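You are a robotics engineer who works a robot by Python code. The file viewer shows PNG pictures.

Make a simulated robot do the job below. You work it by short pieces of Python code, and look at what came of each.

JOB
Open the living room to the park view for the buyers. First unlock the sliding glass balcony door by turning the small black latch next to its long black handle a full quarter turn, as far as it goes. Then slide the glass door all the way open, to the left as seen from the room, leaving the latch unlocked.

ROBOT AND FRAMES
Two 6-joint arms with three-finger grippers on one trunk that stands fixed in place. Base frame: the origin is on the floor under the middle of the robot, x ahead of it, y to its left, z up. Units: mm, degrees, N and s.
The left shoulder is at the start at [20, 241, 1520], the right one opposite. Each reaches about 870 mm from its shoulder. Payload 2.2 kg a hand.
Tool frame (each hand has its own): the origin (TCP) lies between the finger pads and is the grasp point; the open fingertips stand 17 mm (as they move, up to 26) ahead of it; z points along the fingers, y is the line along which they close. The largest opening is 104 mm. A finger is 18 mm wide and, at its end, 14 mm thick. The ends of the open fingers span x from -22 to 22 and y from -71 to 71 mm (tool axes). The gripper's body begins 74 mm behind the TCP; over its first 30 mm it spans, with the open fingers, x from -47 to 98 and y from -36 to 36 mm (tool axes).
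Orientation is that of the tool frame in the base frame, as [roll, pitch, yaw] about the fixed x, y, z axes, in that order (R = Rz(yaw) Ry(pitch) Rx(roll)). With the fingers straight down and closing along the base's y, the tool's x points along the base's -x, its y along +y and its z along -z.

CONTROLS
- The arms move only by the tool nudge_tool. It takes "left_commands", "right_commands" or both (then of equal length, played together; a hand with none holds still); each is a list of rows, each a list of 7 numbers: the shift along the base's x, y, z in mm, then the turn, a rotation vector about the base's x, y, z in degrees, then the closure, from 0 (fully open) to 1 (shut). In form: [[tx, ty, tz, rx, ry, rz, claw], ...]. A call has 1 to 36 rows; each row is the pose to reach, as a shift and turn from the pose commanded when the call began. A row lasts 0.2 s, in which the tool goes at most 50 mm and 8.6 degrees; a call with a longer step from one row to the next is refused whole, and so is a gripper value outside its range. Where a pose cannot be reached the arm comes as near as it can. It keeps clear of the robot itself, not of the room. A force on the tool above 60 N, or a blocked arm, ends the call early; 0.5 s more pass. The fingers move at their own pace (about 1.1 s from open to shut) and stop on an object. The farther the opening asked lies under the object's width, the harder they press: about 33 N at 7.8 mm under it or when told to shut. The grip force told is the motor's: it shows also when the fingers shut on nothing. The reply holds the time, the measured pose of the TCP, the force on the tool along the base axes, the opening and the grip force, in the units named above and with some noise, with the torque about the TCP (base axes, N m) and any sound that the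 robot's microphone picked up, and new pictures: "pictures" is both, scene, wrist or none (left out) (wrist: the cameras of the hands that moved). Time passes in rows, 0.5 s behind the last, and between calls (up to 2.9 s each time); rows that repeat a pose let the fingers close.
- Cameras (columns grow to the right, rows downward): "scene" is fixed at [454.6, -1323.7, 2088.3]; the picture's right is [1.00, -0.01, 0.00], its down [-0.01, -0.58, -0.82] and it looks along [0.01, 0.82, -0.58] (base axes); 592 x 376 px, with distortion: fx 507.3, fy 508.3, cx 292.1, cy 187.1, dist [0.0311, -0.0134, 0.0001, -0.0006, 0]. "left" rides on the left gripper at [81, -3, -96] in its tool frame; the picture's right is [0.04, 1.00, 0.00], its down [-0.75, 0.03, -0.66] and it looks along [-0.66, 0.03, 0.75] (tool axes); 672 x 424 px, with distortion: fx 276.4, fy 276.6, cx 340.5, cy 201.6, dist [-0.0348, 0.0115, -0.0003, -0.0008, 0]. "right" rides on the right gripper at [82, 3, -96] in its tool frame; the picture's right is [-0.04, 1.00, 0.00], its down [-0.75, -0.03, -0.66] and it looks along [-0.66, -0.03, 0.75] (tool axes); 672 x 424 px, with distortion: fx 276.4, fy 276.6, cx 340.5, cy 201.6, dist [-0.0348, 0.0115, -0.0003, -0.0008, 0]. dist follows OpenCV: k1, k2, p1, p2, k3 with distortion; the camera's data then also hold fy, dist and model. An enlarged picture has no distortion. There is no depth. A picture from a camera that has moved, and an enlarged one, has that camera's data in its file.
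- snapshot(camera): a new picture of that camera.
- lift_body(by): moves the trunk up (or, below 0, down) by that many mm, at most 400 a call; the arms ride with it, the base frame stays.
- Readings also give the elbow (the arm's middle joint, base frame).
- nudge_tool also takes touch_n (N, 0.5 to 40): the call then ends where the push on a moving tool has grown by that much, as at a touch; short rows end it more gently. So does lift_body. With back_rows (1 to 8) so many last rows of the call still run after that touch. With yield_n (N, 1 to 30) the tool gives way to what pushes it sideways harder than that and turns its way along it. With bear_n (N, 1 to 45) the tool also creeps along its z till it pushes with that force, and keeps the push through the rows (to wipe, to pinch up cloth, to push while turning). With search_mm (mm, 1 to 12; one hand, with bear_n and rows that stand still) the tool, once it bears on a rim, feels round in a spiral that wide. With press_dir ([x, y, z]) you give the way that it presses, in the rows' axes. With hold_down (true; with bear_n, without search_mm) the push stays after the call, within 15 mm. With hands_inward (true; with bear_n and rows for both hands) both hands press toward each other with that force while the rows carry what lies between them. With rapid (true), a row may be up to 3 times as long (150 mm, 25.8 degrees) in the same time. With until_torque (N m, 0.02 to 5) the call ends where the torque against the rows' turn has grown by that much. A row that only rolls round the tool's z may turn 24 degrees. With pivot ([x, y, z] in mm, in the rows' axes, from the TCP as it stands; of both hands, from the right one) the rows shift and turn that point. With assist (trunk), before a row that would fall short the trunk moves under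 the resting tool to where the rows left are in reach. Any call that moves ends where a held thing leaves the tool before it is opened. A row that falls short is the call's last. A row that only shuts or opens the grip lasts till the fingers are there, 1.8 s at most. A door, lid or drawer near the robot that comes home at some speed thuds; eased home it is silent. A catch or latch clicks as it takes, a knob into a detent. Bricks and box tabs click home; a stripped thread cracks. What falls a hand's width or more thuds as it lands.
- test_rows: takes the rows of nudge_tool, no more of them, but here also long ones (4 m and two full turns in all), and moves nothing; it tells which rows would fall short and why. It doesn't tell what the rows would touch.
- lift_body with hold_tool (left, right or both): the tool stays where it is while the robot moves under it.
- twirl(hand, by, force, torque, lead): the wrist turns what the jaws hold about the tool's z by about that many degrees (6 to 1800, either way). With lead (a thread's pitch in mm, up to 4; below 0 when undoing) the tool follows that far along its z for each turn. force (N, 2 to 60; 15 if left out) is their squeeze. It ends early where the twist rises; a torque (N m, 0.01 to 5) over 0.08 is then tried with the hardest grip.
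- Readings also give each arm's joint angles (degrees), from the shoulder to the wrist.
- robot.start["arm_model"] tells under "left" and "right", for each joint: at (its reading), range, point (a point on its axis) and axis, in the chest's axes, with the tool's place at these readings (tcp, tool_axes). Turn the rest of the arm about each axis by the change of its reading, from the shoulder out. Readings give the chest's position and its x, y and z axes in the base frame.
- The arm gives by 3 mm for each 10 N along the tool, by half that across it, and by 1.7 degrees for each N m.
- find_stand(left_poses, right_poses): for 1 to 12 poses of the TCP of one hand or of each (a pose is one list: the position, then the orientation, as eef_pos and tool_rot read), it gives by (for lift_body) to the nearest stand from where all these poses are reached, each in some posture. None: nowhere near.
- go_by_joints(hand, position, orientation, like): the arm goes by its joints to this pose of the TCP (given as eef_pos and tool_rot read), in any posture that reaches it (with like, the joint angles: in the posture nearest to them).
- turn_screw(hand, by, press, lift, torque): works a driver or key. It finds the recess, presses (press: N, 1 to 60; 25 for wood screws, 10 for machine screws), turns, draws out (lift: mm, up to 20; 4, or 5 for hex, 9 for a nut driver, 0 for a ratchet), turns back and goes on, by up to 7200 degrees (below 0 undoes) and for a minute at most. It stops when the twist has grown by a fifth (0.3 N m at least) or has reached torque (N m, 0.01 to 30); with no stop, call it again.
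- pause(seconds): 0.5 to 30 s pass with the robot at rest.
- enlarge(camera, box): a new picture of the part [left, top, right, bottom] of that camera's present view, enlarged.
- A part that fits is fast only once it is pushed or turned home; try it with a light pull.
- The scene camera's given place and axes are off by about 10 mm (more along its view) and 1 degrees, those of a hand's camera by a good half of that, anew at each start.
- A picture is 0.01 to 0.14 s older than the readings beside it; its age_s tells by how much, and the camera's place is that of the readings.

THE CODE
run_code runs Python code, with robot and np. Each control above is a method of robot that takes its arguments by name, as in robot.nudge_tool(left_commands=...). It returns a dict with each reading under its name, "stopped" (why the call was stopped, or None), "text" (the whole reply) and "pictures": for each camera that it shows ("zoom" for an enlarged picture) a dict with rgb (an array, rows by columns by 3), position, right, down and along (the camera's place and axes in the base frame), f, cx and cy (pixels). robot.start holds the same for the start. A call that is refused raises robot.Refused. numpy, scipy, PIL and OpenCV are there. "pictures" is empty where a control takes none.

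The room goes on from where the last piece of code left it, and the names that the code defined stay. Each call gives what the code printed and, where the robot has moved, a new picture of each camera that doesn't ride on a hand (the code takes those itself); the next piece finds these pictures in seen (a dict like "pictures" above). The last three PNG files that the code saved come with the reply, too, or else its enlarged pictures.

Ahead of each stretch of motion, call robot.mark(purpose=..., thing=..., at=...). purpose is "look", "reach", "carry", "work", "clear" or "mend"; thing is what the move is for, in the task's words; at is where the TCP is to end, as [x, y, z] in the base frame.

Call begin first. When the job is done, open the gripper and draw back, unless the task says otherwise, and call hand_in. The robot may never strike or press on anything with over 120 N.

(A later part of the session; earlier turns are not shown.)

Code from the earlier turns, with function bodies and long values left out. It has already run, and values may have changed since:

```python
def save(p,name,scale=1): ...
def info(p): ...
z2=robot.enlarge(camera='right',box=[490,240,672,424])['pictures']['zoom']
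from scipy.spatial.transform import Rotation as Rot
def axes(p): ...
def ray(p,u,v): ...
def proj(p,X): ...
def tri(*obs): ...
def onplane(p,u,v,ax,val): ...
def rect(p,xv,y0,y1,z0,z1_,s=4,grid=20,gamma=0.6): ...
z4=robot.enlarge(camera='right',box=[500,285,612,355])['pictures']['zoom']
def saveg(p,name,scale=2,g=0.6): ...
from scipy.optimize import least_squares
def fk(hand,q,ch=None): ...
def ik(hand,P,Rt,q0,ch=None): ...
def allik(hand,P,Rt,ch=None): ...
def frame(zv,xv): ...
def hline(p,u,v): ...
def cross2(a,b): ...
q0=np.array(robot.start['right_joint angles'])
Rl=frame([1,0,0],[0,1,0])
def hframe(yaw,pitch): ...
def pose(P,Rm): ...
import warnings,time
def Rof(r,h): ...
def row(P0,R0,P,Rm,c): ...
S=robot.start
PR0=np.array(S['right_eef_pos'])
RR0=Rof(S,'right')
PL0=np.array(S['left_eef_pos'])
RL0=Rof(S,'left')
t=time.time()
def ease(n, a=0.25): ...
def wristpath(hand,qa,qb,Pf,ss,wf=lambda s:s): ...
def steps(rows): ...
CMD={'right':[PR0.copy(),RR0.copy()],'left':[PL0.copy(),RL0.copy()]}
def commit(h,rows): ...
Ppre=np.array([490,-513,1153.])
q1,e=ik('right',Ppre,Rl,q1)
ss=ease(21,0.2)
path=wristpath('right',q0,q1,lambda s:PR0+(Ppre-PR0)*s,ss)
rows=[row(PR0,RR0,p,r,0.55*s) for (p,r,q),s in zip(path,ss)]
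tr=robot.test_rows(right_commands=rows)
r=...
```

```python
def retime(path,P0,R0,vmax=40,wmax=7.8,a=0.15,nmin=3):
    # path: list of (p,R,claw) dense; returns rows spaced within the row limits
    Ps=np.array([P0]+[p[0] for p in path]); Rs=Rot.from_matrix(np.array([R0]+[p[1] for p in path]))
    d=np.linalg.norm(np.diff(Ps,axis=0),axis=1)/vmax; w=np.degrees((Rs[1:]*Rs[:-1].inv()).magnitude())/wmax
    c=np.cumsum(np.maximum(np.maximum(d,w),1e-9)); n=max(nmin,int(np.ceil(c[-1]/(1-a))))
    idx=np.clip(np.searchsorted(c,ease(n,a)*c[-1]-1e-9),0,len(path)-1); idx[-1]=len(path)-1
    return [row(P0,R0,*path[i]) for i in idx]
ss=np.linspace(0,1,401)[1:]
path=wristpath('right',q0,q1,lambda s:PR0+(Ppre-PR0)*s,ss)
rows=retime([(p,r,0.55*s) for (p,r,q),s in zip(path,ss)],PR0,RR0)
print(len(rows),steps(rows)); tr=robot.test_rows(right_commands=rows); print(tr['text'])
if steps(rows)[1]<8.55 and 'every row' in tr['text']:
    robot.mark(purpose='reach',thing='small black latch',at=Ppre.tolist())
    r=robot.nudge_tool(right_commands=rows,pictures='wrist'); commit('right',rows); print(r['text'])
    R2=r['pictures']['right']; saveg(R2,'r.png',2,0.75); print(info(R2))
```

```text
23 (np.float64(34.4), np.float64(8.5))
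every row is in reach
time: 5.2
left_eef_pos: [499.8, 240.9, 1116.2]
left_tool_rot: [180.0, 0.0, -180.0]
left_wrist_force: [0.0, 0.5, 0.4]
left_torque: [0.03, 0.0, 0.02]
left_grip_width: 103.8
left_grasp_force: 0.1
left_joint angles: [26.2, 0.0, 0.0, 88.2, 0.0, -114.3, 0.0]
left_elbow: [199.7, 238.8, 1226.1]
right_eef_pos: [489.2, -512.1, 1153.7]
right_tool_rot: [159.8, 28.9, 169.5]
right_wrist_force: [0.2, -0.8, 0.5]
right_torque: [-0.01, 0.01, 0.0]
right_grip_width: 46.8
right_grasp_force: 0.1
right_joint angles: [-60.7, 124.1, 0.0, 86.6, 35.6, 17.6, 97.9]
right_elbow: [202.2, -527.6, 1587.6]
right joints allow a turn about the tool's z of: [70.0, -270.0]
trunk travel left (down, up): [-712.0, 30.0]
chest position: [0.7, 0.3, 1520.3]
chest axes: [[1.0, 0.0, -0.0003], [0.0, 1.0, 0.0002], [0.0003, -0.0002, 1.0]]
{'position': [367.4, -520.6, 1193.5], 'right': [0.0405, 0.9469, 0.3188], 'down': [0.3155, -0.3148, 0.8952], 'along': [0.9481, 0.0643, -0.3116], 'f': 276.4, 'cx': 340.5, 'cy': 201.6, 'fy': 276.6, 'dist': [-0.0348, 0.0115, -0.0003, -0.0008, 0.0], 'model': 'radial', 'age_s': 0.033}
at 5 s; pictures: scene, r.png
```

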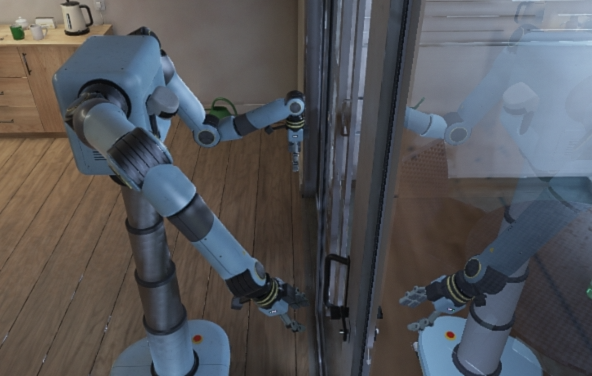

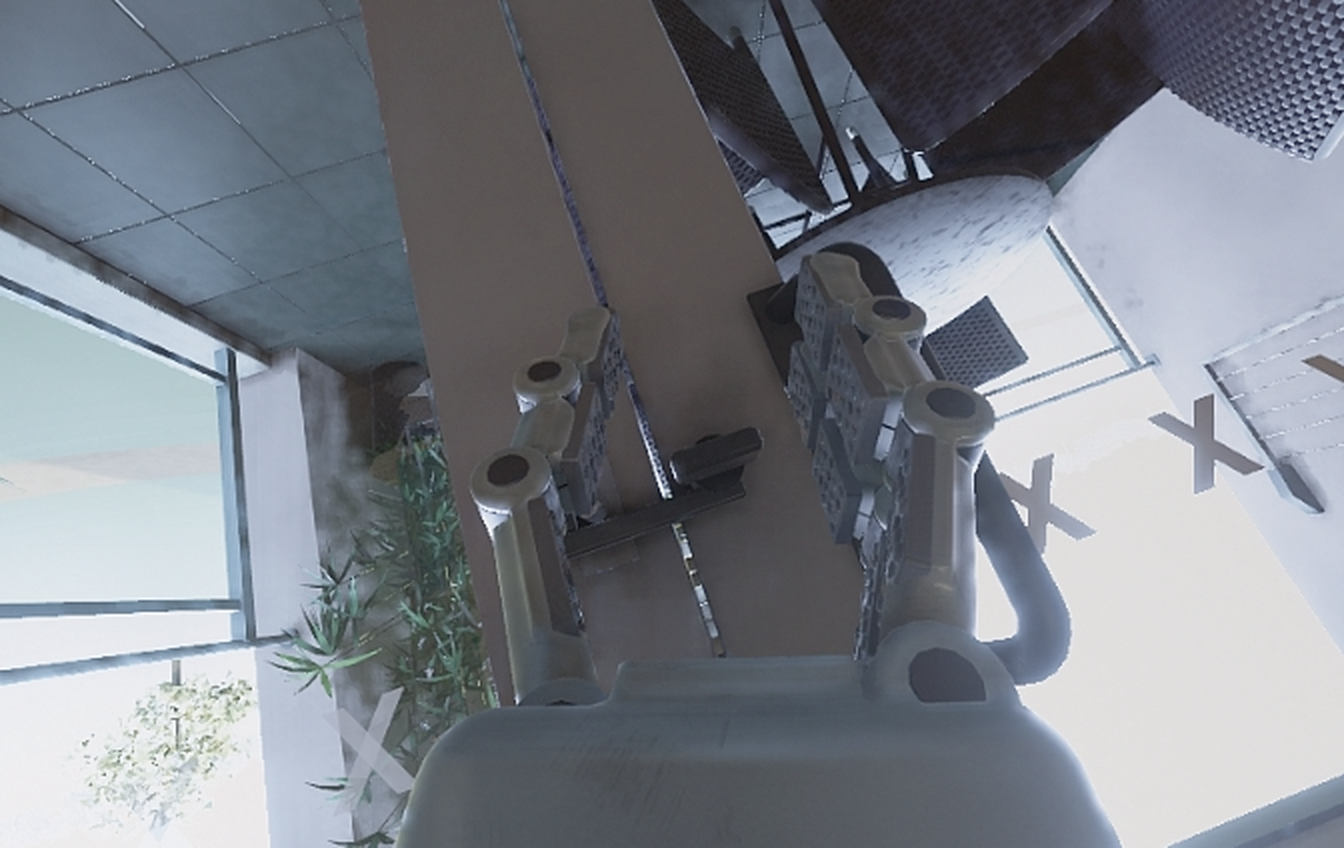

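```python
print('my last path joints',np.round(path[-1][2]))
z5=robot.enlarge(camera='right',box=[280,200,400,300])['pictures']['zoom']; saveg(z5,'b.png',2,0.55); print(info(z5))
qa=np.array(r['right_joint angles'])
for s in np.linspace(0,1,11):
    p,rr,pts=fk('right',qa+(q1-qa)*s)
    tips=np.array([p+rr@np.array([a,b,26]) for a in(-22,22) for b in (-43,43)])
    print(round(s,1),np.round(p),'max x',round(tips[:,0].max()),'elbow',np.round(pts[3]))
print(proj(z5,[[552,-529,1156],[553,-497,1156],[591.5,-553,1175],[591.3,-575.8,1175],[577,-504,1167]])*2)
```

```text
my last path joints [-61. 124.   0.  86.  35.  18.  99.]
{'position': [367.4, -520.6, 1193.5], 'right': [0.0405, 0.9469, 0.3188], 'down': [0.3155, -0.3148, 0.8952], 'along': [0.9481, 0.0643, -0.3116], 'f': 1161.5, 'cx': 337.7, 'cy': 6.5, 'age_s': 0.033}
0.0 [ 489. -511. 1153.] max x 521 elbow [ 203. -525. 1588.]
0.1 [ 483. -541. 1169.] max x 520 elbow [ 162. -549. 1579.]
0.2 [ 475. -565. 1179.] max x 516 elbow [ 122. -567. 1562.]
0.3 [ 467. -582. 1185.] max x 509 elbow [  84. -579. 1538.]
0.4 [ 459. -593. 1185.] max x 502 elbow [  50. -584. 1508.]
0.5 [ 454. -597. 1182.] max x 496 elbow [  22. -582. 1472.]
0.6 [ 451. -593. 1176.] max x 492 elbow [-1.000e+00 -5.730e+02  1.433e+03]
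0.7 [ 454. -583. 1168.] max x 492 elbow [ -16. -558. 1391.]
0.8 [ 461. -566. 1161.] max x 495 elbow [ -23. -537. 1349.]
0.9 [ 473. -543. 1155.] max x 503 elbow [ -23. -509. 1309.]
1.0 [ 490. -513. 1153.] max x 516 elbow [ -15. -477. 1272.]
[[520.26233933 353.85074204]
 [895.31756572 228.60582258]
 [379.83951744 704.49121064]
 [143.65594915 786.87774722]
 [851.36294666 428.14693472]]
at 5 s; pictures: b.png
```

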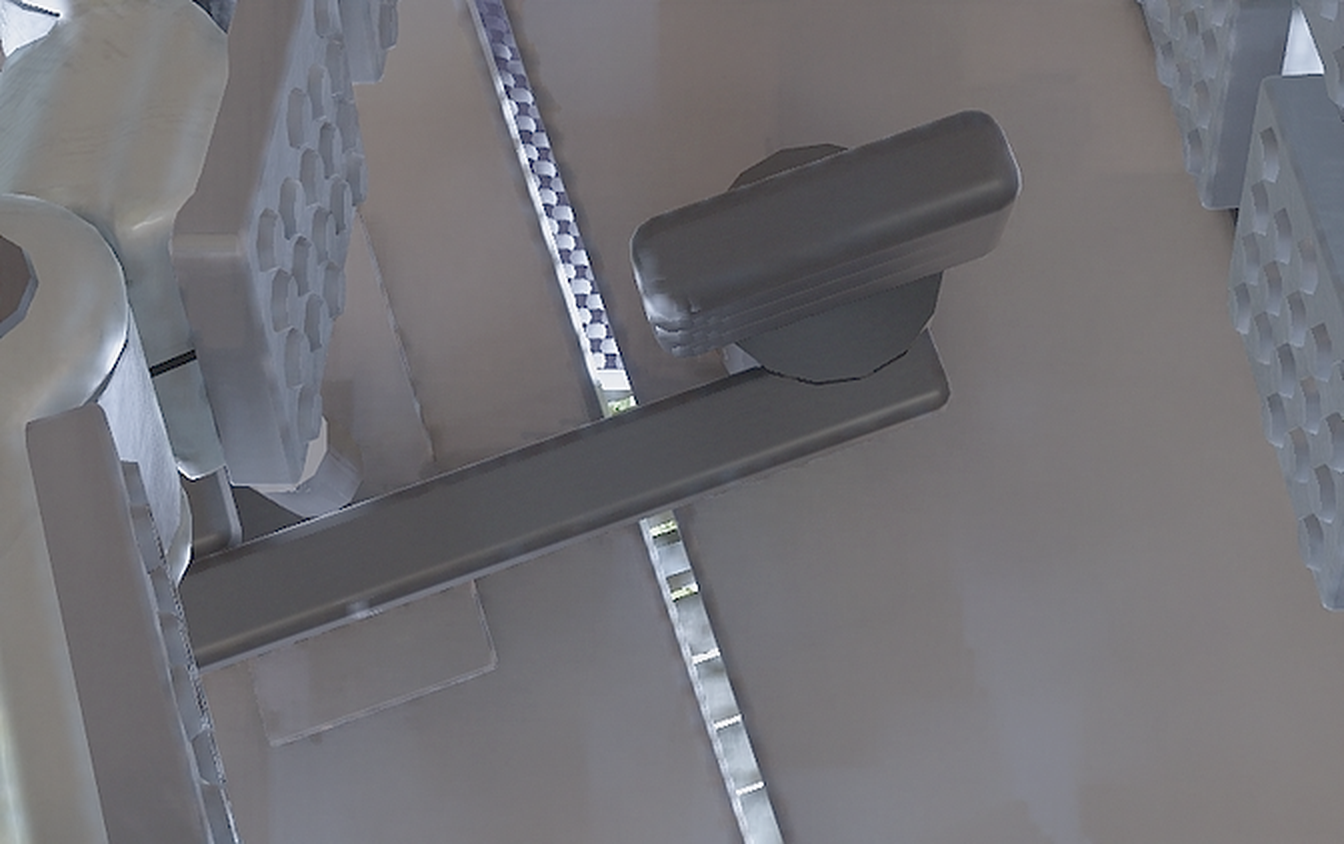

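```python
print('knob front centre',tri((z4,790/2,222/2),(z5,828/2,212/2)))
print('knob +y end',tri((z4,950/2,215/2),(z5,1005/2,152/2)))
print('knob -y end',tri((z4,620/2,228/2),(z5,640/2,275/2)))
print('plate top far',tri((z4,343/2,627/2),(z5,495/2,667/2)))
print('plate top near',tri((z4,118/2,632/2),(z5,272/2,744/2)))
print('hook far top',tri((z4,838/2,473/2),(z5,947/2,395/2)))
print('hub top',tri((z4,755/2,428/2),(z5,865/2,378/2)))
print('handle plate corner',tri((z2,660/2,127/2),(R2,747/2,293/2)))
print('bar',cross2(hline(R2,1020/2,555/2),hline(z2,1150/2,365/2)))
z6=robot.enlarge(camera='right',box=[350,100,590,360])['pictures']['zoom']; saveg(z6,'b.png',2,0.65)
```

```text
knob front centre (array([ 567.8, -501.1, 1147.4]), [2.3, 2.3])
knob +y end (array([ 567.5, -484.6, 1147.3]), [2.6, 2.6])
knob -y end (array([ 568.1, -518.5, 1147.4]), [2.2, 2.2])
plate top far (array([ 605.1, -544.1, 1172. ]), [2.3, 2.3])
plate top near (array([ 606. , -567.2, 1171.8]), [2.3, 2.3])
hook far top (array([ 590.6, -494.2, 1163.1]), [2.4, 2.4])
hub top (array([ 588.8, -501.2, 1159.2]), [2.4, 2.4])
handle plate corner (array([ 611.1, -455.1, 1067.2]), [2.3, 2.3])
bar [ 567.18297421 -413.97908751]
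at 5 s; pictures: b.png
```

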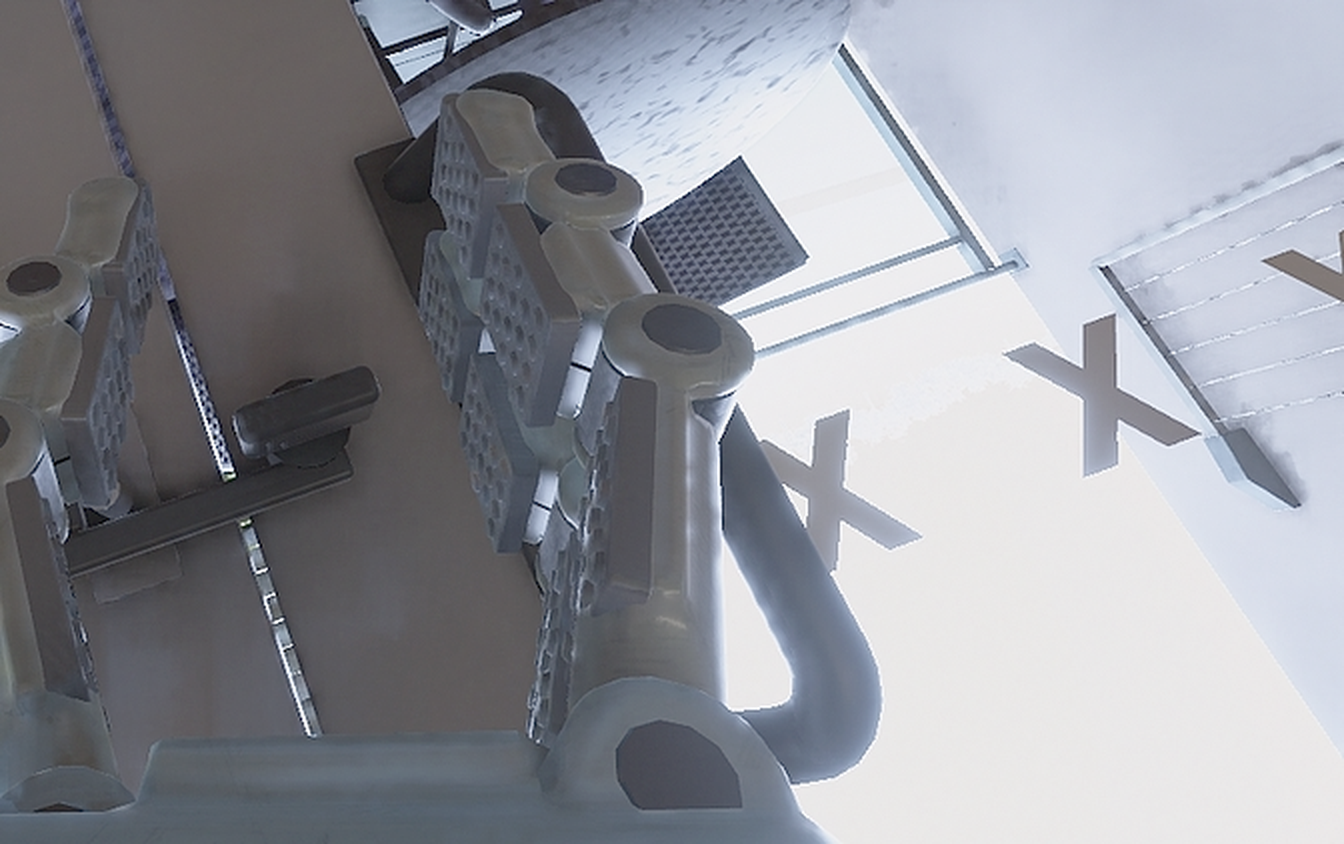

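```python
Ppre=np.array([505,-502,1149.]); q1,e=ik('right',Ppre,Rl,[-15,43,0,85,35,18,99]); print(np.round(q1),e)
robot.mark(purpose='reach',thing='small black latch',at=Ppre.tolist())
r=robot.go_by_joints(hand='right',position=Ppre.tolist(),orientation=[90,0,90],like=q1.tolist()); print(r['text'])
CMD['right']=[Ppre.copy(),Rl.copy()]
R3=robot.snapshot(camera='right')['pictures']['right']; saveg(R3,'r.png',2,0.7); print(info(R3))
c=proj(R3,[575,-510,1149])[0]
z7=robot.enlarge(camera='right',box=[int(c[0]-80),int(c[1]-50),int(c[0]+80),int(c[1]+70)])['pictures']['zoom']; saveg(z7,'b.png',2,0.55)
```

```text
[-12.  40.   0.  85.  28.  16. 103.] 3.722406711488341e-13
time: 8.6
left_eef_pos: [499.9, 241.0, 1116.1]
left_tool_rot: [180.0, 0.0, -180.0]
left_wrist_force: [-0.4, -0.8, 0.1]
left_torque: [0.0, 0.0, 0.02]
left_grip_width: 103.8
left_grasp_force: 0.1
left_joint angles: [26.2, 0.0, 0.0, 88.3, 0.0, -114.5, 0.0]
left_elbow: [199.7, 238.8, 1226.1]
right_eef_pos: [504.7, -501.7, 1148.3]
right_tool_rot: [90.2, 0.1, 89.9]
right_wrist_force: [0.6, 0.2, 0.2]
right_torque: [0.0, 0.03, -0.02]
right_grip_width: 46.8
right_grasp_force: 0.0
right_joint angles: [-11.9, 40.4, 0.0, 84.8, 28.7, 16.1, 102.0]
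right_elbow: [-5.6, -463.4, 1256.5]
trunk travel left (down, up): [-712.0, 30.0]
chest position: [0.8, 0.5, 1519.4]
chest axes: [[1.0, 0.0, -0.0004], [0.0, 1.0, 0.0001], [0.0004, -0.0001, 1.0]]
{'position': [409.7, -421.2, 1152.2], 'right': [0.0021, -0.0396, 0.9992], 'down': [-0.6581, -0.7524, -0.0285], 'along': [0.7529, -0.6575, -0.0277], 'f': 276.4, 'cx': 340.5, 'cy': 201.6, 'fy': 276.6, 'dist': [-0.0348, 0.0115, -0.0003, -0.0008, 0.0], 'model': 'radial', 'age_s': 0.042}
at 9 s; pictures: scene, r.png, b.png
```

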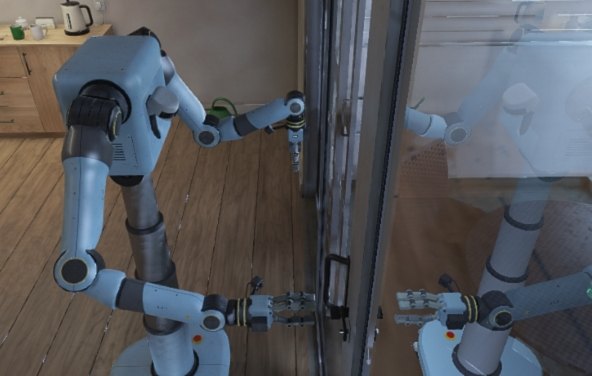

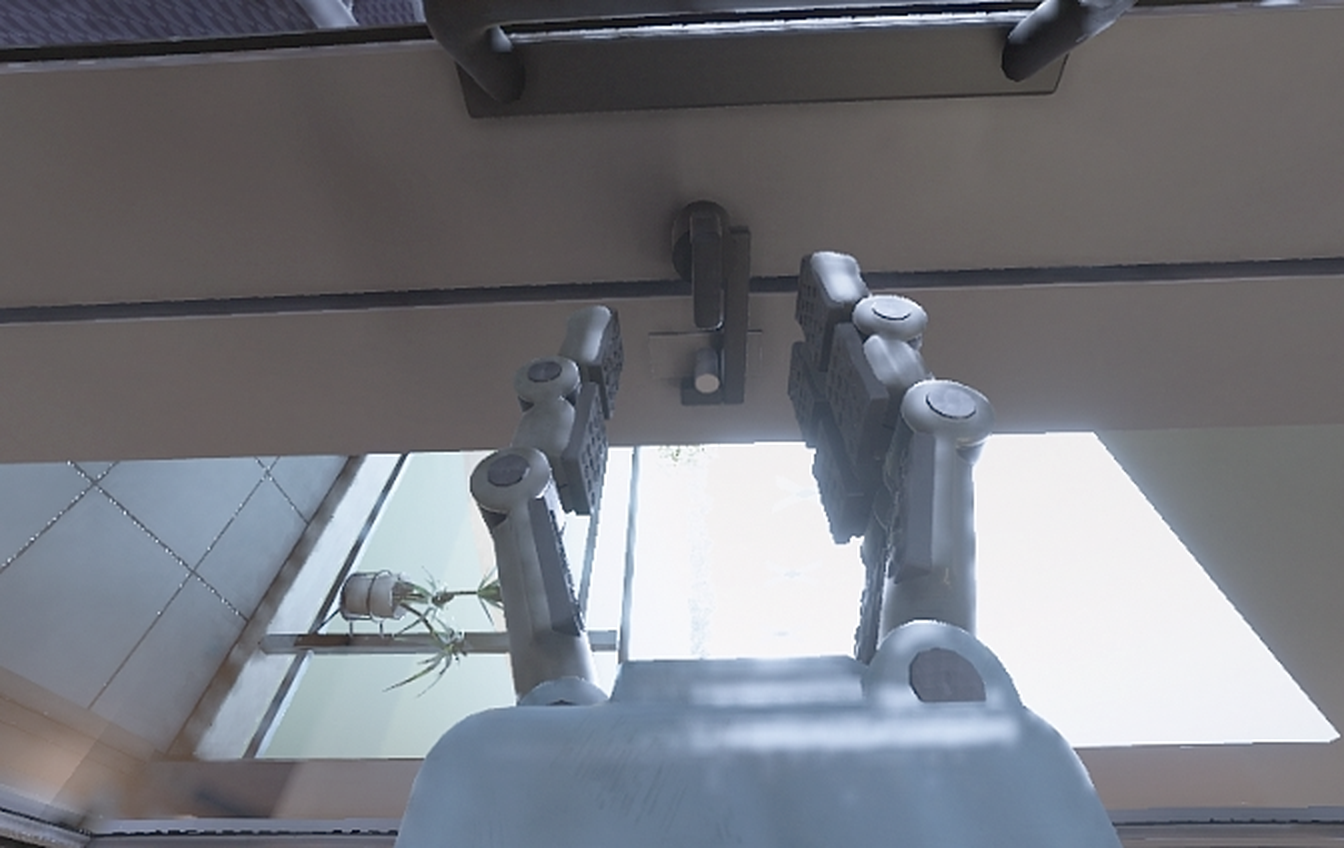

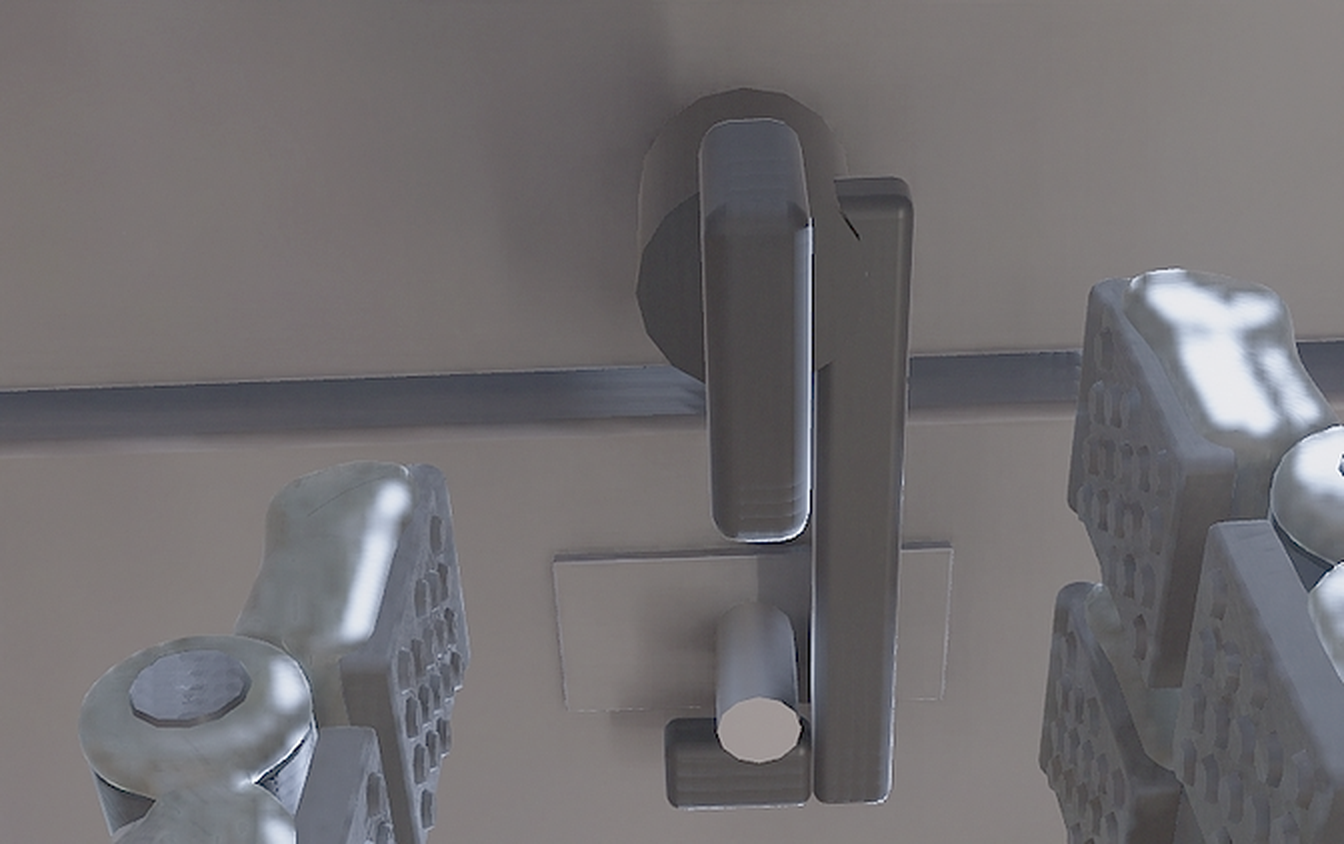

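```python
obs={
'knob':[(z4,790,222),(z5,828,212),(z7,760,388)],
'plateTF':[(z4,343,627),(z5,495,667),(z7,952,548)],
'plateTN':[(z4,118,632),(z5,272,744),(z7,944,698)],
'hookFT':[(z4,836,473),(z5,945,393),(z7,910,203)],
'pin':[(z4,200,314),(z7,760,730)],
'hplate':[(z2,660,127),(z6,354,158),(R3,471,118)],
'hubc':[(z4,722,352),(z5,830,264),(z7,757,290)],
}
def adj(p,d):
    A=axes(p); A2=A@Rot.from_rotvec(d[3:],degrees=True).as_matrix()
    q=dict(p); q['position']=np.array(p['position'])+A@d[:3]; q['right'],q['down'],q['along']=A2.T; return q
names=list(obs)
X0=np.array([tri(*[(p,u/2-.25,v/2-.25) for p,u,v in obs[n]])[0] for n in names])
for n,x in zip(names,X0): print(n,x,tri(*[(p,u/2,v/2) for p,u,v in obs[n]])[1])
def res(x):
    d=x[:6];X=x[6:].reshape(-1,3);o=list(d[:3]/4)+list(d[3:]/0.45)
    for n,P in zip(names,X):
        for p,u,v in obs[n]:
            oo,rr=ray(adj(p,d),u/2-.25,v/2-.25); e=np.cross(P-oo,rr); o+=list(e/(0.002*np.linalg.norm(P-oo)))
    return np.array(o)
s=least_squares(res,np.r_[np.zeros(6),X0.ravel()],diff_step=None,x_scale=1.0,jac='3-point')
cov=np.linalg.inv(s.jac.T@s.jac); sd=np.sqrt(np.diag(cov))
DR=s.x[:6]; print(np.round(DR,2),np.round(sd[:6],2),s.cost)
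for n,x,e in zip(names,s.x[6:].reshape(-1,3),sd[6:].reshape(-1,3)): print(n,np.round(x,1),np.round(e,1))
z7a=adj(z7,DR)
print('knob ends',onplane(z7a,760/2,225/2,0,s.x[6]),onplane(z7a,760/2,540/2,0,s.x[6]+2),'thick',onplane(z7a,705/2,380/2,0,s.x[6]+3),onplane(z7a,812/2,380/2,0,s.x[6]+3))
Pm=np.array(r['right_eef_pos']);Rm=Rof(r,'right')
for cam in (z7,z7a):
    print('pad tips',[ (onplane(cam,u/2,v/2,2,Pm[2]+sg*23.4)-Pm).round(1) for u,v,sg in [(440,468,-1),(468,665,-1),(1092,285,1),(1069,505,1),(1058,590,1),(1040,765,1)]])
z8=robot.enlarge(camera='scene',box=[270,270,380,350])['pictures']['zoom']; saveg(z8,'c.png',2,0.7)
```

```text
knob [ 559.7 -504.5 1152.3] [4.7, 3.6, 4.3]
plateTF [ 597.2 -546.2 1175.6] [4.4, 3.9, 4.1]
plateTN [ 598.2 -568.8 1175.6] [4.5, 4.1, 4.5]
hookFT [ 582.  -498.  1167.2] [4.5, 3.8, 4.1]
pin [ 577.3 -559.7 1153.1] [4.0, 4.0]
hplate [ 597.7 -463.6 1078.4] [5.6, 4.3, 5.3]
hubc [ 579.5 -504.2 1153.7] [3.2, 4.1, 3.4]
[-8.02  0.96 -5.06 -0.01 -0.   -0.14] [2.28 1.42 2.79 0.3  0.24 0.26] 9.728427068703349
knob [ 565.9 -508.1 1148.8] [3.5 2.  2.2]
plateTF [ 603.3 -551.5 1173.5] [3.7 2.4 2.2]
plateTN [ 603.4 -574.9 1173.6] [3.6 2.6 2.2]
hookFT [ 589.3 -501.  1164.5] [3.8 2.  2.1]
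pin [ 582.6 -562.6 1149. ] [3.5 2.4 2.4]
hplate [ 605.8 -464.1 1070.9] [4.7 1.5 3. ]
hubc [ 585.9 -507.8 1149.6] [3.8 2.  2.2]
knob ends [ 565.9 -492.  1149. ] [ 567.9 -526.2 1148.9] thick [ 568.9 -508.7 1143.8] [ 568.9 -509.1 1153.9]
pad tips [array([ 73.3, -21.3, -23.4]), array([ 74.2, -46.8, -23.4]), array([-4.2, 35. , 23.4]), array([-4.7, 22.2, 23.4]), array([-4.3, 16.3, 23.4]), array([-4.8,  3.7, 23.4])]
pad tips [array([ 19.7,  11.3, -23.4]), array([ 20.6,  -7. , -23.4]), array([28.6, 19.3, 23.4]), array([27.8,  1.4, 23.4]), array([28.2, -6.8, 23.4]), array([ 27.3, -24.4,  23.4])]
at 9 s; pictures: c.png
```

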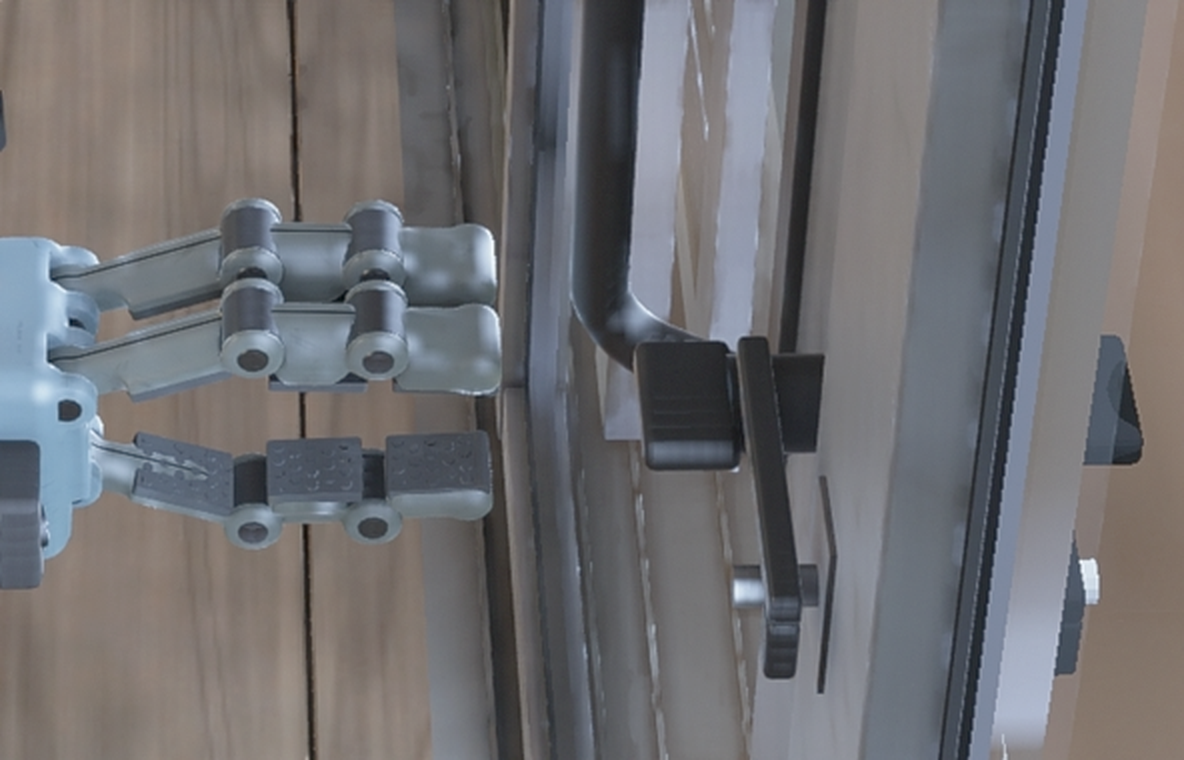

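```python
Pg=np.array([559,-507,1149.])
P0,R0=CMD['right']
rows=[row(P0,R0,P0+(Pg-P0)*np.array([s_,min(1,s_*1.6),s_]),Rl,0.55+0.15*s_) for s_ in ease(7,0.3)]
robot.mark(purpose='reach',thing='small black latch',at=Pg.tolist())
rows+= [rows[-1][:6]+[1.0]]
r=robot.nudge_tool(right_commands=rows,pictures='wrist'); commit('right',rows)
def show(r,h):
    print('t',r['time'],'stopped',r['stopped']); print('\n'.join(l for l in r['text'].split('\n') if not l.startswith(('left_' if h=='right' else 'right_' if h=='left' else '#','chest','trunk','time'))))
show(r,'right'); saveg(r['pictures']['right'],'r.png',1.5,0.7)
z8=robot.enlarge(camera='scene',box=[270,270,380,350])['pictures']['zoom']; saveg(z8,'c.png',2,0.7)
```

```text
t 10.9 stopped None
right_eef_pos: [559.7, -506.7, 1149.4]
right_tool_rot: [89.8, -0.1, 90.1]
right_wrist_force: [-0.4, -0.9, 1.4]
right_torque: [0.01, -0.03, 0.02]
right_grip_width: 11.2
right_grasp_force: 32.7
right_joint angles: [-0.2, 35.7, 0.0, 74.9, 0.5, 15.5, 125.2]
right_elbow: [50.4, -443.0, 1240.1]
right joints allow a turn about the tool's z of: [50.0, -300.0]
at 11 s; pictures: scene, r.png, c.png
```

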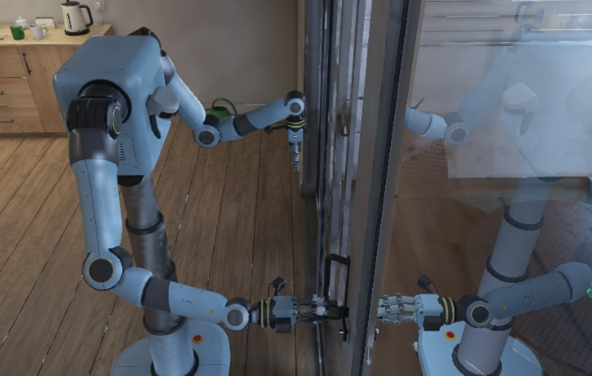

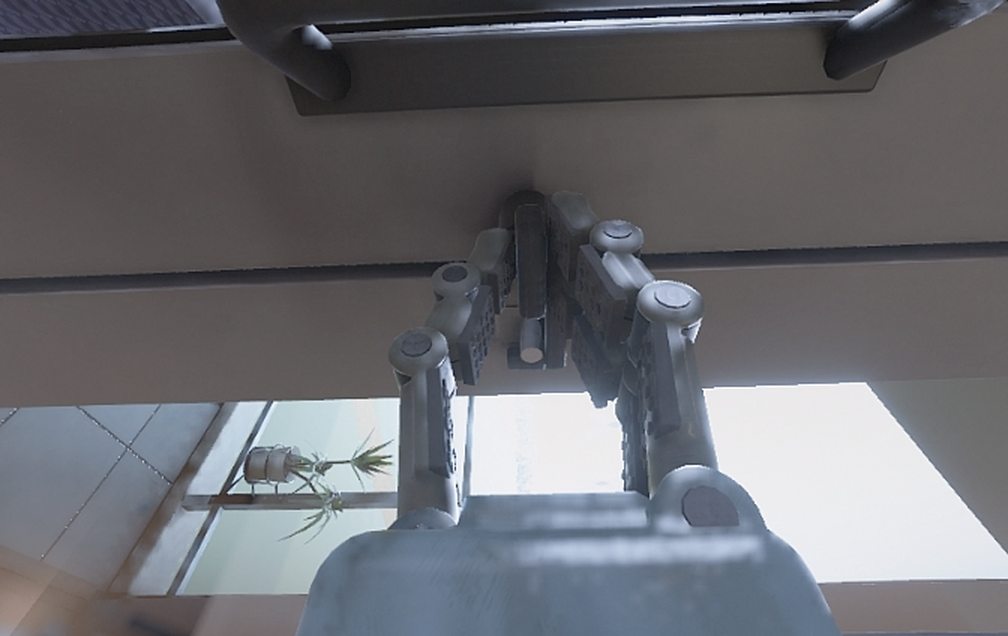

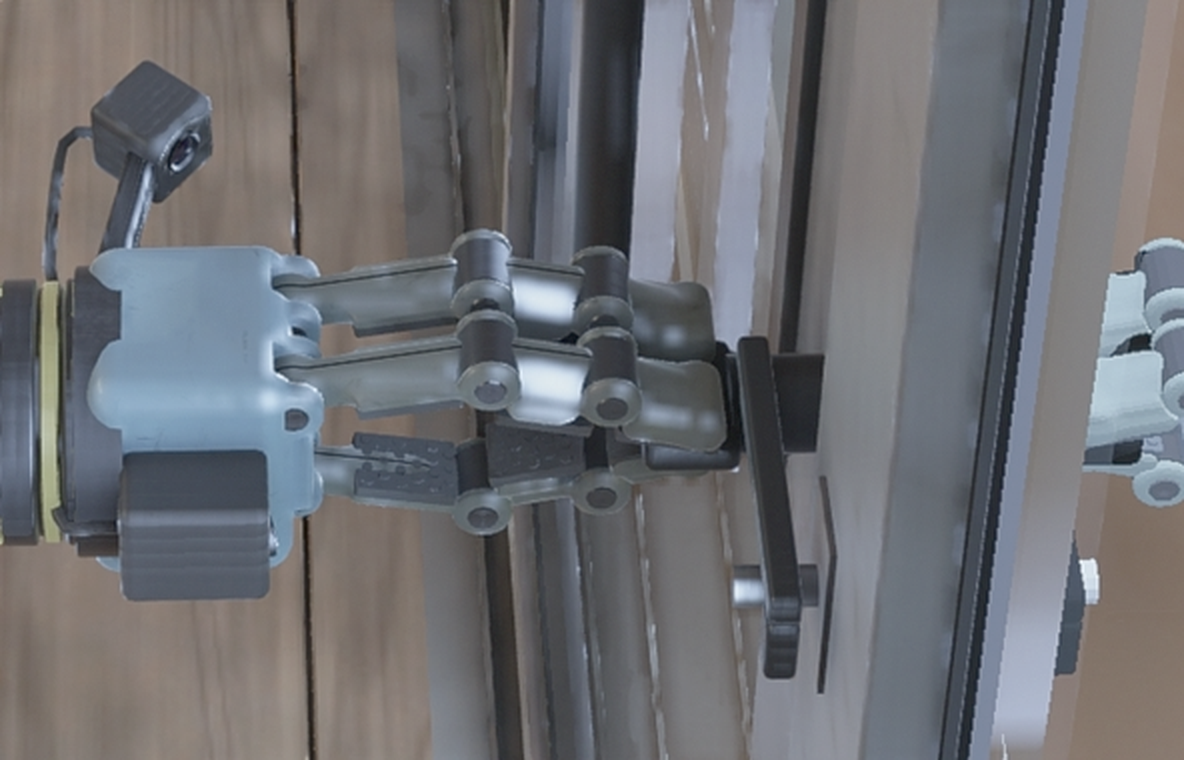

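```python
angs=[2,6,12,19,26,33,40,47,54,61,68,74,79,83,86,88,90,91.5,93,94.5,96]
rows=[[0,0,0,-a,0,0,1.0] for a in angs]
robot.mark(purpose='work',thing='small black latch',at=Pg.tolist())
r=robot.nudge_tool(right_commands=rows,until_torque=0.6,pictures='wrist')
show(r,'right'); R4=r['pictures']['right']; saveg(R4,'r.png',2,0.7)
print('turned',Rot.from_matrix(Rof(r,'right')@Rl.T).as_rotvec(degrees=True))
z8=robot.enlarge(camera='scene',box=[270,270,380,350])['pictures']['zoom']; saveg(z8,'c.png',2,0.7)
```

```text
t 15.2 stopped stopped in row 20 (right hand): the torque grew by the amount asked; the commanded pose is now the measured one
right_eef_pos: [560.2, -508.6, 1148.0]
right_tool_rot: [-110.1, 89.7, -110.3]
right_wrist_force: [-1.6, 1.0, -0.4]
right_torque: [0.19, -0.06, -0.02]
right_grip_width: 11.2
right_grasp_force: 32.8
right_joint angles: [-0.2, 35.8, 0.0, 74.8, 0.6, 15.2, 34.9]
right_elbow: [50.4, -443.0, 1240.1]
right joints allow a turn about the tool's z of: [140.0, -210.0]
heard: click
stopped in row 20 (right hand): the torque grew by the amount asked; the commanded pose is now the measured one
turned [-9.02814216e+01  2.38598419e-01 -7.57711140e-02]
at 15 s; pictures: scene, r.png, c.png
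```

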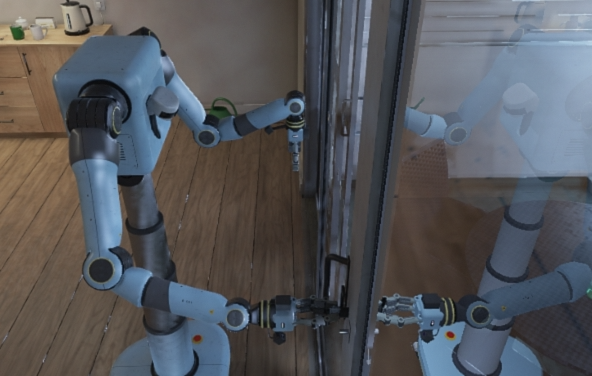

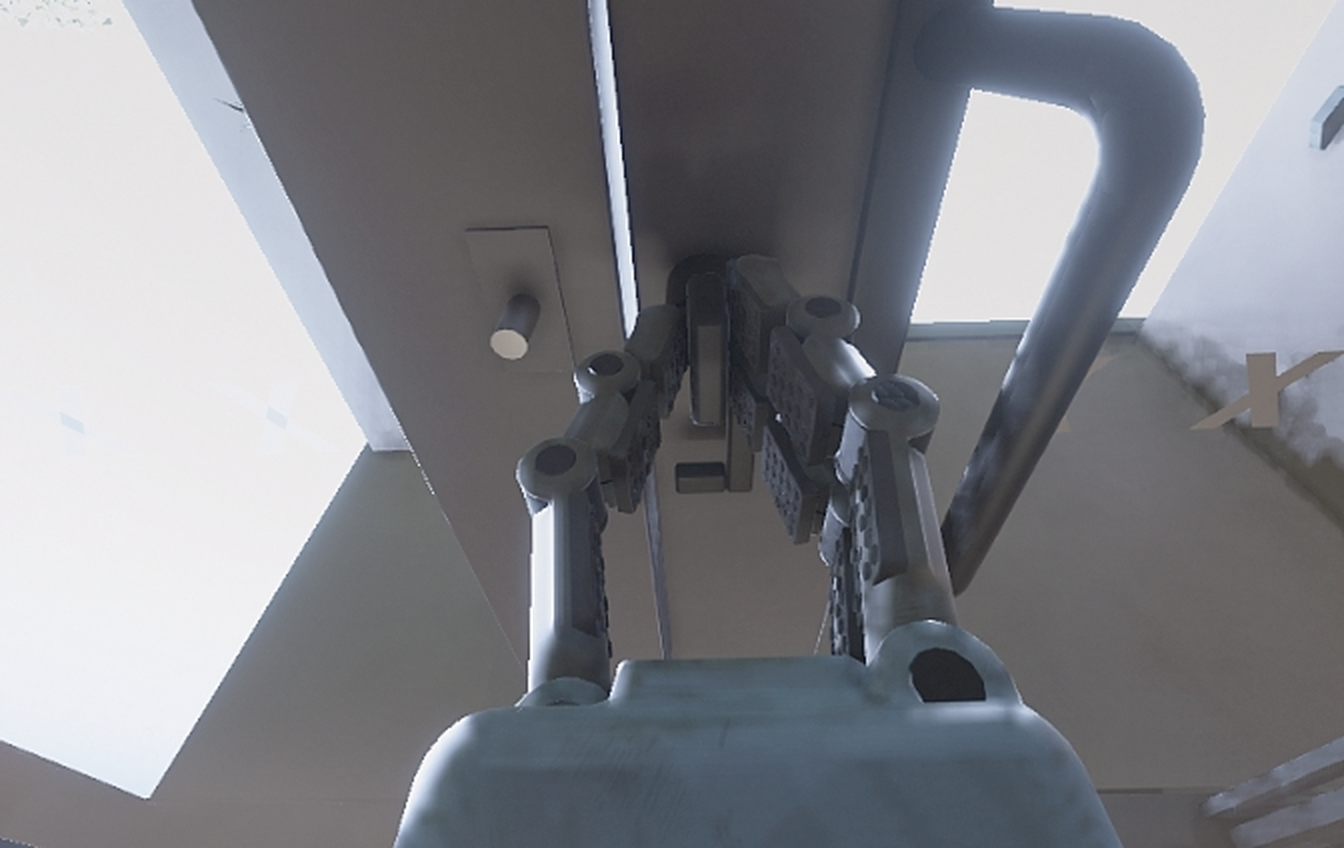

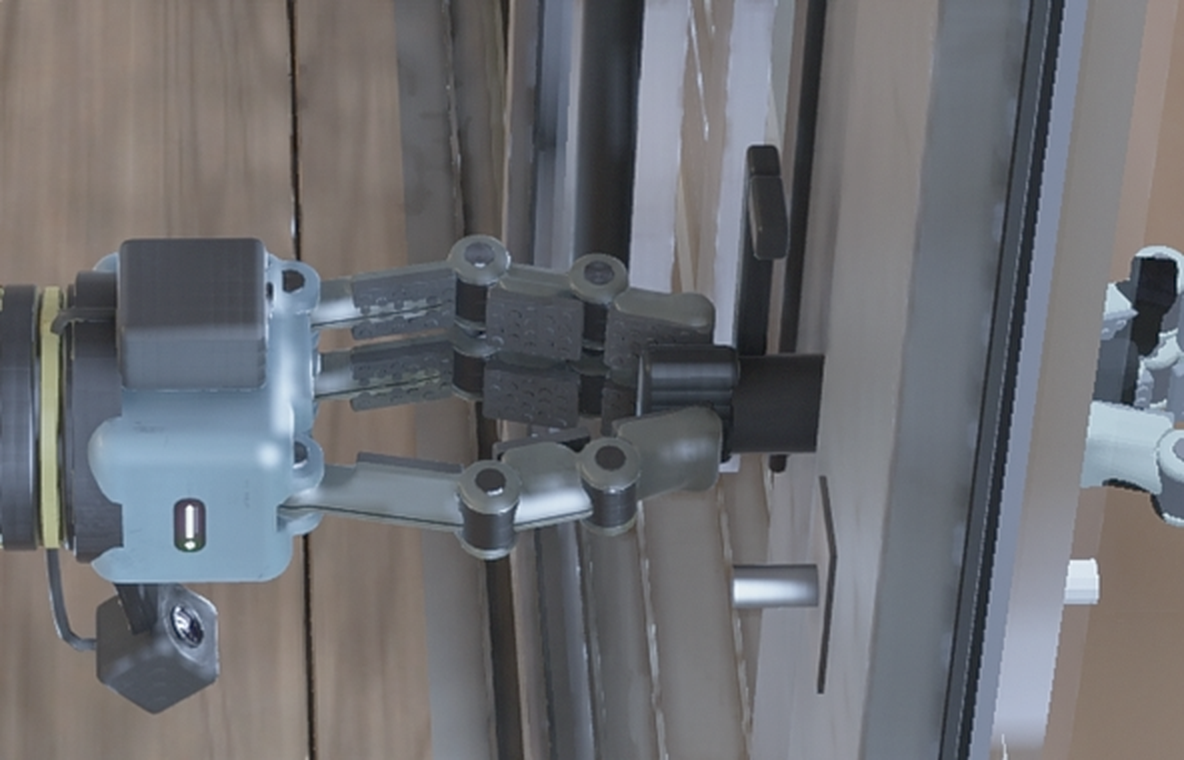

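```python
CMD['right']=[np.array(r['right_eef_pos']),Rof(r,'right')]; last=r
A4=adj(R4,DR);A2=adj(z2,DR);A6=adj(z6,DR);A3=adj(R3,DR)
def mid(p,a,b):
    o,d1=hline(p,a[0]/2,a[1]/2);_,d2=hline(p,b[0]/2,b[1]/2);d=d1+d2;return (o,d/np.linalg.norm(d)),np.arccos(d1@d2)
l4,w4=mid(A4,(1060,280),(1130,280)); l2,w2=mid(A2,(1130,405),(1200,370)); l6,w6=mid(A6,(765,590),(820,545))
for a,b in((l4,l2),(l4,l6),(l2,l6)): print(cross2(a,b))
B=cross2(l4,l6); print('dia',[w*np.linalg.norm(B-l[0]) for l,w in((l4,w4),(l2,w2),(l6,w6))])
print('foot',onplane(A4,935/2,45/2,0,605),onplane(A3,505/2,80/2,0,605),onplane(A3,1022/2,58/2,0,605),onplane(A6,408/2,178/2,0,605))
print('plate edges',onplane(A4,870/2,170/2,0,605),onplane(A4,950/2,170/2,0,605),'door edge',onplane(A4,625/2,170/2,0,607))
print('hook top',onplane(A4,738/2,488/2,0,590),onplane(A4,678/2,488/2,0,590))
# scene: bar x relative to the knob
print(onplane(z8,640/2,400/2,1,-513),onplane(z8,606/2,150/2,1,-455),onplane(z8,574/2,200/2,1,-455),onplane(z8,634/2,200/2,1,-455),onplane(z8,821/2,400/2,1,-513))
```

```text
[ 552.07436865 -435.60582251]
[ 580.51278682 -412.35721699]
[ 566.3114924  -419.94634506]
dia [np.float64(13.77495591419496), np.float64(16.807566758098478), np.float64(15.056124924875405)]
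foot [ 605.  -456.  1085.9] [ 605.  -453.4 1085.8] [ 605.  -452.6 1249.6] [ 605.  -451.1 1083.3]
plate edges [ 605.  -465.8 1113.6] [ 605.  -444.9 1114. ] door edge [ 607.  -529.7 1112.4]
hook top [ 590.  -497.6 1220.9] [ 590.  -519.6 1220.3]
[ 551.5 -513.  1157. ] [ 545.8 -455.  1184.4] [ 538.3 -455.  1166.3] [ 553.7 -455.  1166.2] [ 596.4 -513.  1156.5]
at 15 s; pictures: none, as the robot has not moved
```

```python
from scipy.spatial.transform import Slerp
from scipy.interpolate import PchipInterpolator
BAR=np.array([560.5,-427.]); T0=9; ZR=1185; YR=53; ZL=1145; YL=-57
def tcp_for(bx,by,zz,yaw,back=0): 
    return np.array([bx,by,zz])-(T0+back)*hframe(yaw,0)[:,2]
P0,R0=CMD['right']
PgR=tcp_for(*BAR,ZR,YR); PpR=tcp_for(*BAR,ZR,YR,38)
kt=[0,0.2,0.45,0.75,1.0]
kp=np.array([P0,[524,P0[1],1150],[512,-492,1172],PpR,PgR]); ky=[0,3,24,48,YR]
fp=PchipInterpolator(kt,kp); fy=PchipInterpolator(kt,ky)
ts=np.linspace(0,1,301)[1:]
pathR=[(fp(t),hframe(float(fy(t)),0),0.62) for t in ts]
def fingerpts(op):
    pts=[]
    for tz in np.arange(-85,27,4):
        inner=op/2; outer=op/2+(15 if tz>10 else 21)
        for ty in np.linspace(inner,max(outer,37 if tz<-20 else 0),3):
            for tx in (-22,-11,0,11,22): pts.append([tx,ty,tz])
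            for tx in (-11,0,11): pts.append([tx,-ty,tz])
    return np.array(pts)
def boxd(X,lo,hi): return np.linalg.norm(np.maximum(0,np.maximum(np.array(lo)-X,X-np.array(hi))),axis=1).min()
FP=fingerpts(39.5); q=np.array(last['right_joint angles'])
for i in range(0,300,20):
    p,rr,c=pathR[i+19]; X=p+FP@rr.T; q,e=ik('right',p,rr,q)
    print(np.round(p),'knob',round(boxd(X,[566,-514,1130],[590,-503,1167])),'hook',round(boxd(X,[589,-521,1135],[607,-492,1224])),'bar',round(np.linalg.norm(X[:,:2]-BAR,axis=1).min()-8),'maxx',round(X[:,0].max()),np.round(q),round(e,1))
rowsR=retime(pathR,P0,R0,vmax=18,wmax=7); print(len(rowsR),steps(rowsR))
ys=[-300,-200,-100,-40,-25,-20,-15,-10,-5,0,5,10]
print(robot.test_rows(right_commands=rowsR+[row(P0,R0,tcp_for(BAR[0],y,ZR,YR),hframe(YR,0),1) for y in ys])['text'],[(len(rowsR)+1+i,y) for i,y in enumerate(ys)])
for y in (-300,-200,-100,-10):
    q,e=ik('right',tcp_for(BAR[0],y,ZR,YR),hframe(YR,0),q);print(y,np.round(q),round(e,1))
# left
PwL=tcp_for(BAR[0],-10,ZL,YL,115); RwL=hframe(YL,0)
sl=Slerp([0,1],Rot.from_matrix([RL0,RwL])); pathL=[(PL0+(PwL-PL0)*t,sl(t).as_matrix(),0.62*t) for t in ts]
rowsL=retime(pathL,PL0,RL0,vmax=30,wmax=7.8); print(len(rowsL),steps(rowsL),PwL)
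q=np.array(last['left_joint angles'])
for i in range(29,300,30):
    p,rr,c=pathL[i]; q,e=ik('left',p,rr,q); X=p+fingerpts(104*(1-c))@rr.T; print(np.round(p),np.round(q),round(e,1),round(X[:,0].max()))
ys=[10,0,-5,-10,-15,-20,-25,-30]
print(robot.test_rows(left_commands=rowsL+[row(PL0,RL0,tcp_for(BAR[0],y,ZL,YL),RwL,1) for y in ys])['text'],[(len(rowsL)+1+i,y) for i,y in enumerate(ys)])
```

```text
[ 545. -509. 1148.] knob 14 hook 22 bar 34 maxx 568 [-3. 37.  0. 77.  6. 16. 32.] 0.0
[ 532. -509. 1149.] knob 17 hook 34 bar 38 maxx 556 [-6. 39.  0. 78.  8. 17. 31.] 0.0
[ 524. -509. 1150.] knob 22 hook 41 bar 40 maxx 549 [-7. 40.  0. 79.  7. 18. 33.] 0.0
[ 519. -507. 1154.] knob 24 hook 45 bar 40 maxx 546 [-8. 42.  0. 79.  1. 21. 41.] 0.0
[ 515. -502. 1161.] knob 24 hook 45 bar 39 maxx 545 [-8. 44.  0. 77. -8. 27. 51.] 0.0
[ 513. -496. 1168.] knob 21 hook 43 bar 39 maxx 546 [ -6.  46.   0.  75. -16.  35.  60.] 0.0
[ 512. -491. 1173.] knob 18 hook 41 bar 40 maxx 548 [ -4.  46.   0.  71. -23.  42.  65.] 0.0
[ 515. -485. 1177.] knob 14 hook 37 bar 39 maxx 552 [  1.  46.   0.  67. -29.  51.  70.] 0.0
[ 519. -479. 1181.] knob 13 hook 30 bar 34 maxx 559 [  6.  45.   0.  60. -35.  60.  73.] 0.0
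[ 525. -473. 1184.] knob 11 hook 25 bar 28 maxx 566 [ 13.  43.   0.  54. -41.  69.  75.] 0.0
[ 531. -466. 1185.] knob 12 hook 24 bar 22 maxx 572 [ 18.  42.   0.  49. -45.  75.  75.] 0.0
[ 536. -459. 1185.] knob 13 hook 21 bar 16 maxx 578 [ 21.  40.   0.  45. -48.  78.  75.] 0.0
[ 542. -451. 1185.] knob 12 hook 21 bar 12 maxx 584 [ 23.  39.   0.  43. -51.  80.  75.] 0.0
[ 548. -443. 1185.] knob 12 hook 21 bar 12 maxx 590 [ 26.  38.   0.  41. -53.  82.  75.] 0.0
[ 555. -434. 1185.] knob 12 hook 21 bar 12 maxx 597 [ 27.  37.   0.  41. -54.  81.  75.] 0.0
13 (np.float64(17.5), np.float64(6.9))
right hand would fall short: row 24, 25 (row 24: the arm would meet the robot's body; short by 8.0 mm and 0.0 degrees; the last pose is in reach with the trunk moved by -500.0 mm; with assist the robot looks for a place from which the rows are in reach) [(14, -300), (15, -200), (16, -100), (17, -40), (18, -25), (19, -20), (20, -15), (21, -10), (22, -5), (23, 0), (24, 5), (25, 10)]
-300 [ 14.  29.   0.  69. -59.  63.  85.] 0.0
-200 [ 11.  19.   0.  80. -73.  56.  92.] 0.0
-100 [ 10.   5.   0.  85. -88.  54.  96.] 0.0
-10 [  10.   -8.    0.   84. -101.   52.   96.] 0.0
16 (np.float64(11.5), np.float64(7.9)) [ 492.96475966   93.99515043 1145.        ]
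[ 499.  226. 1119.] [  21.    0.    0.   96.    5. -109.   -2.] 0.0 530
[ 499.  212. 1122.] [  17.    1.    0.  101.   11. -102.   -5.] 0.0 536
[ 498.  197. 1125.] [ 12.   2.   0. 106.  18. -94.  -8.] 0.0 542
[ 497.  182. 1128.] [  8.   4.   0. 108.  25. -85. -13.] 0.0 546
[ 497.  167. 1131.] [  4.   5.   0. 109.  33. -75. -19.] 0.0 548
[ 496.  153. 1133.] [  1.   6.   0. 108.  43. -66. -29.] 0.0 549
[ 495.  138. 1136.] [ -0.   7.   0. 105.  54. -59. -41.] 0.0 548
[ 494.  123. 1139.] [ -1.   6.   0. 101.  68. -54. -57.] 0.0 545
[ 494.  109. 1142.] [ -0.   6.   0.  95.  82. -54. -74.] 0.0 541
[ 493.   94. 1145.] [  2.   4.   0.  88.  95. -57. -91.] 0.0 535
left hand would fall short: row 22, 23, 24 (row 22: the arm would meet the robot's body; short by 5.0 mm and 0.0 degrees; the last pose is in reach with the trunk moved by -600.0 mm; with assist the robot looks for a place from which the rows are in reach) [(17, 10), (18, 0), (19, -5), (20, -10), (21, -15), (22, -20), (23, -25), (24, -30)]
at 15 s; pictures: scene
```

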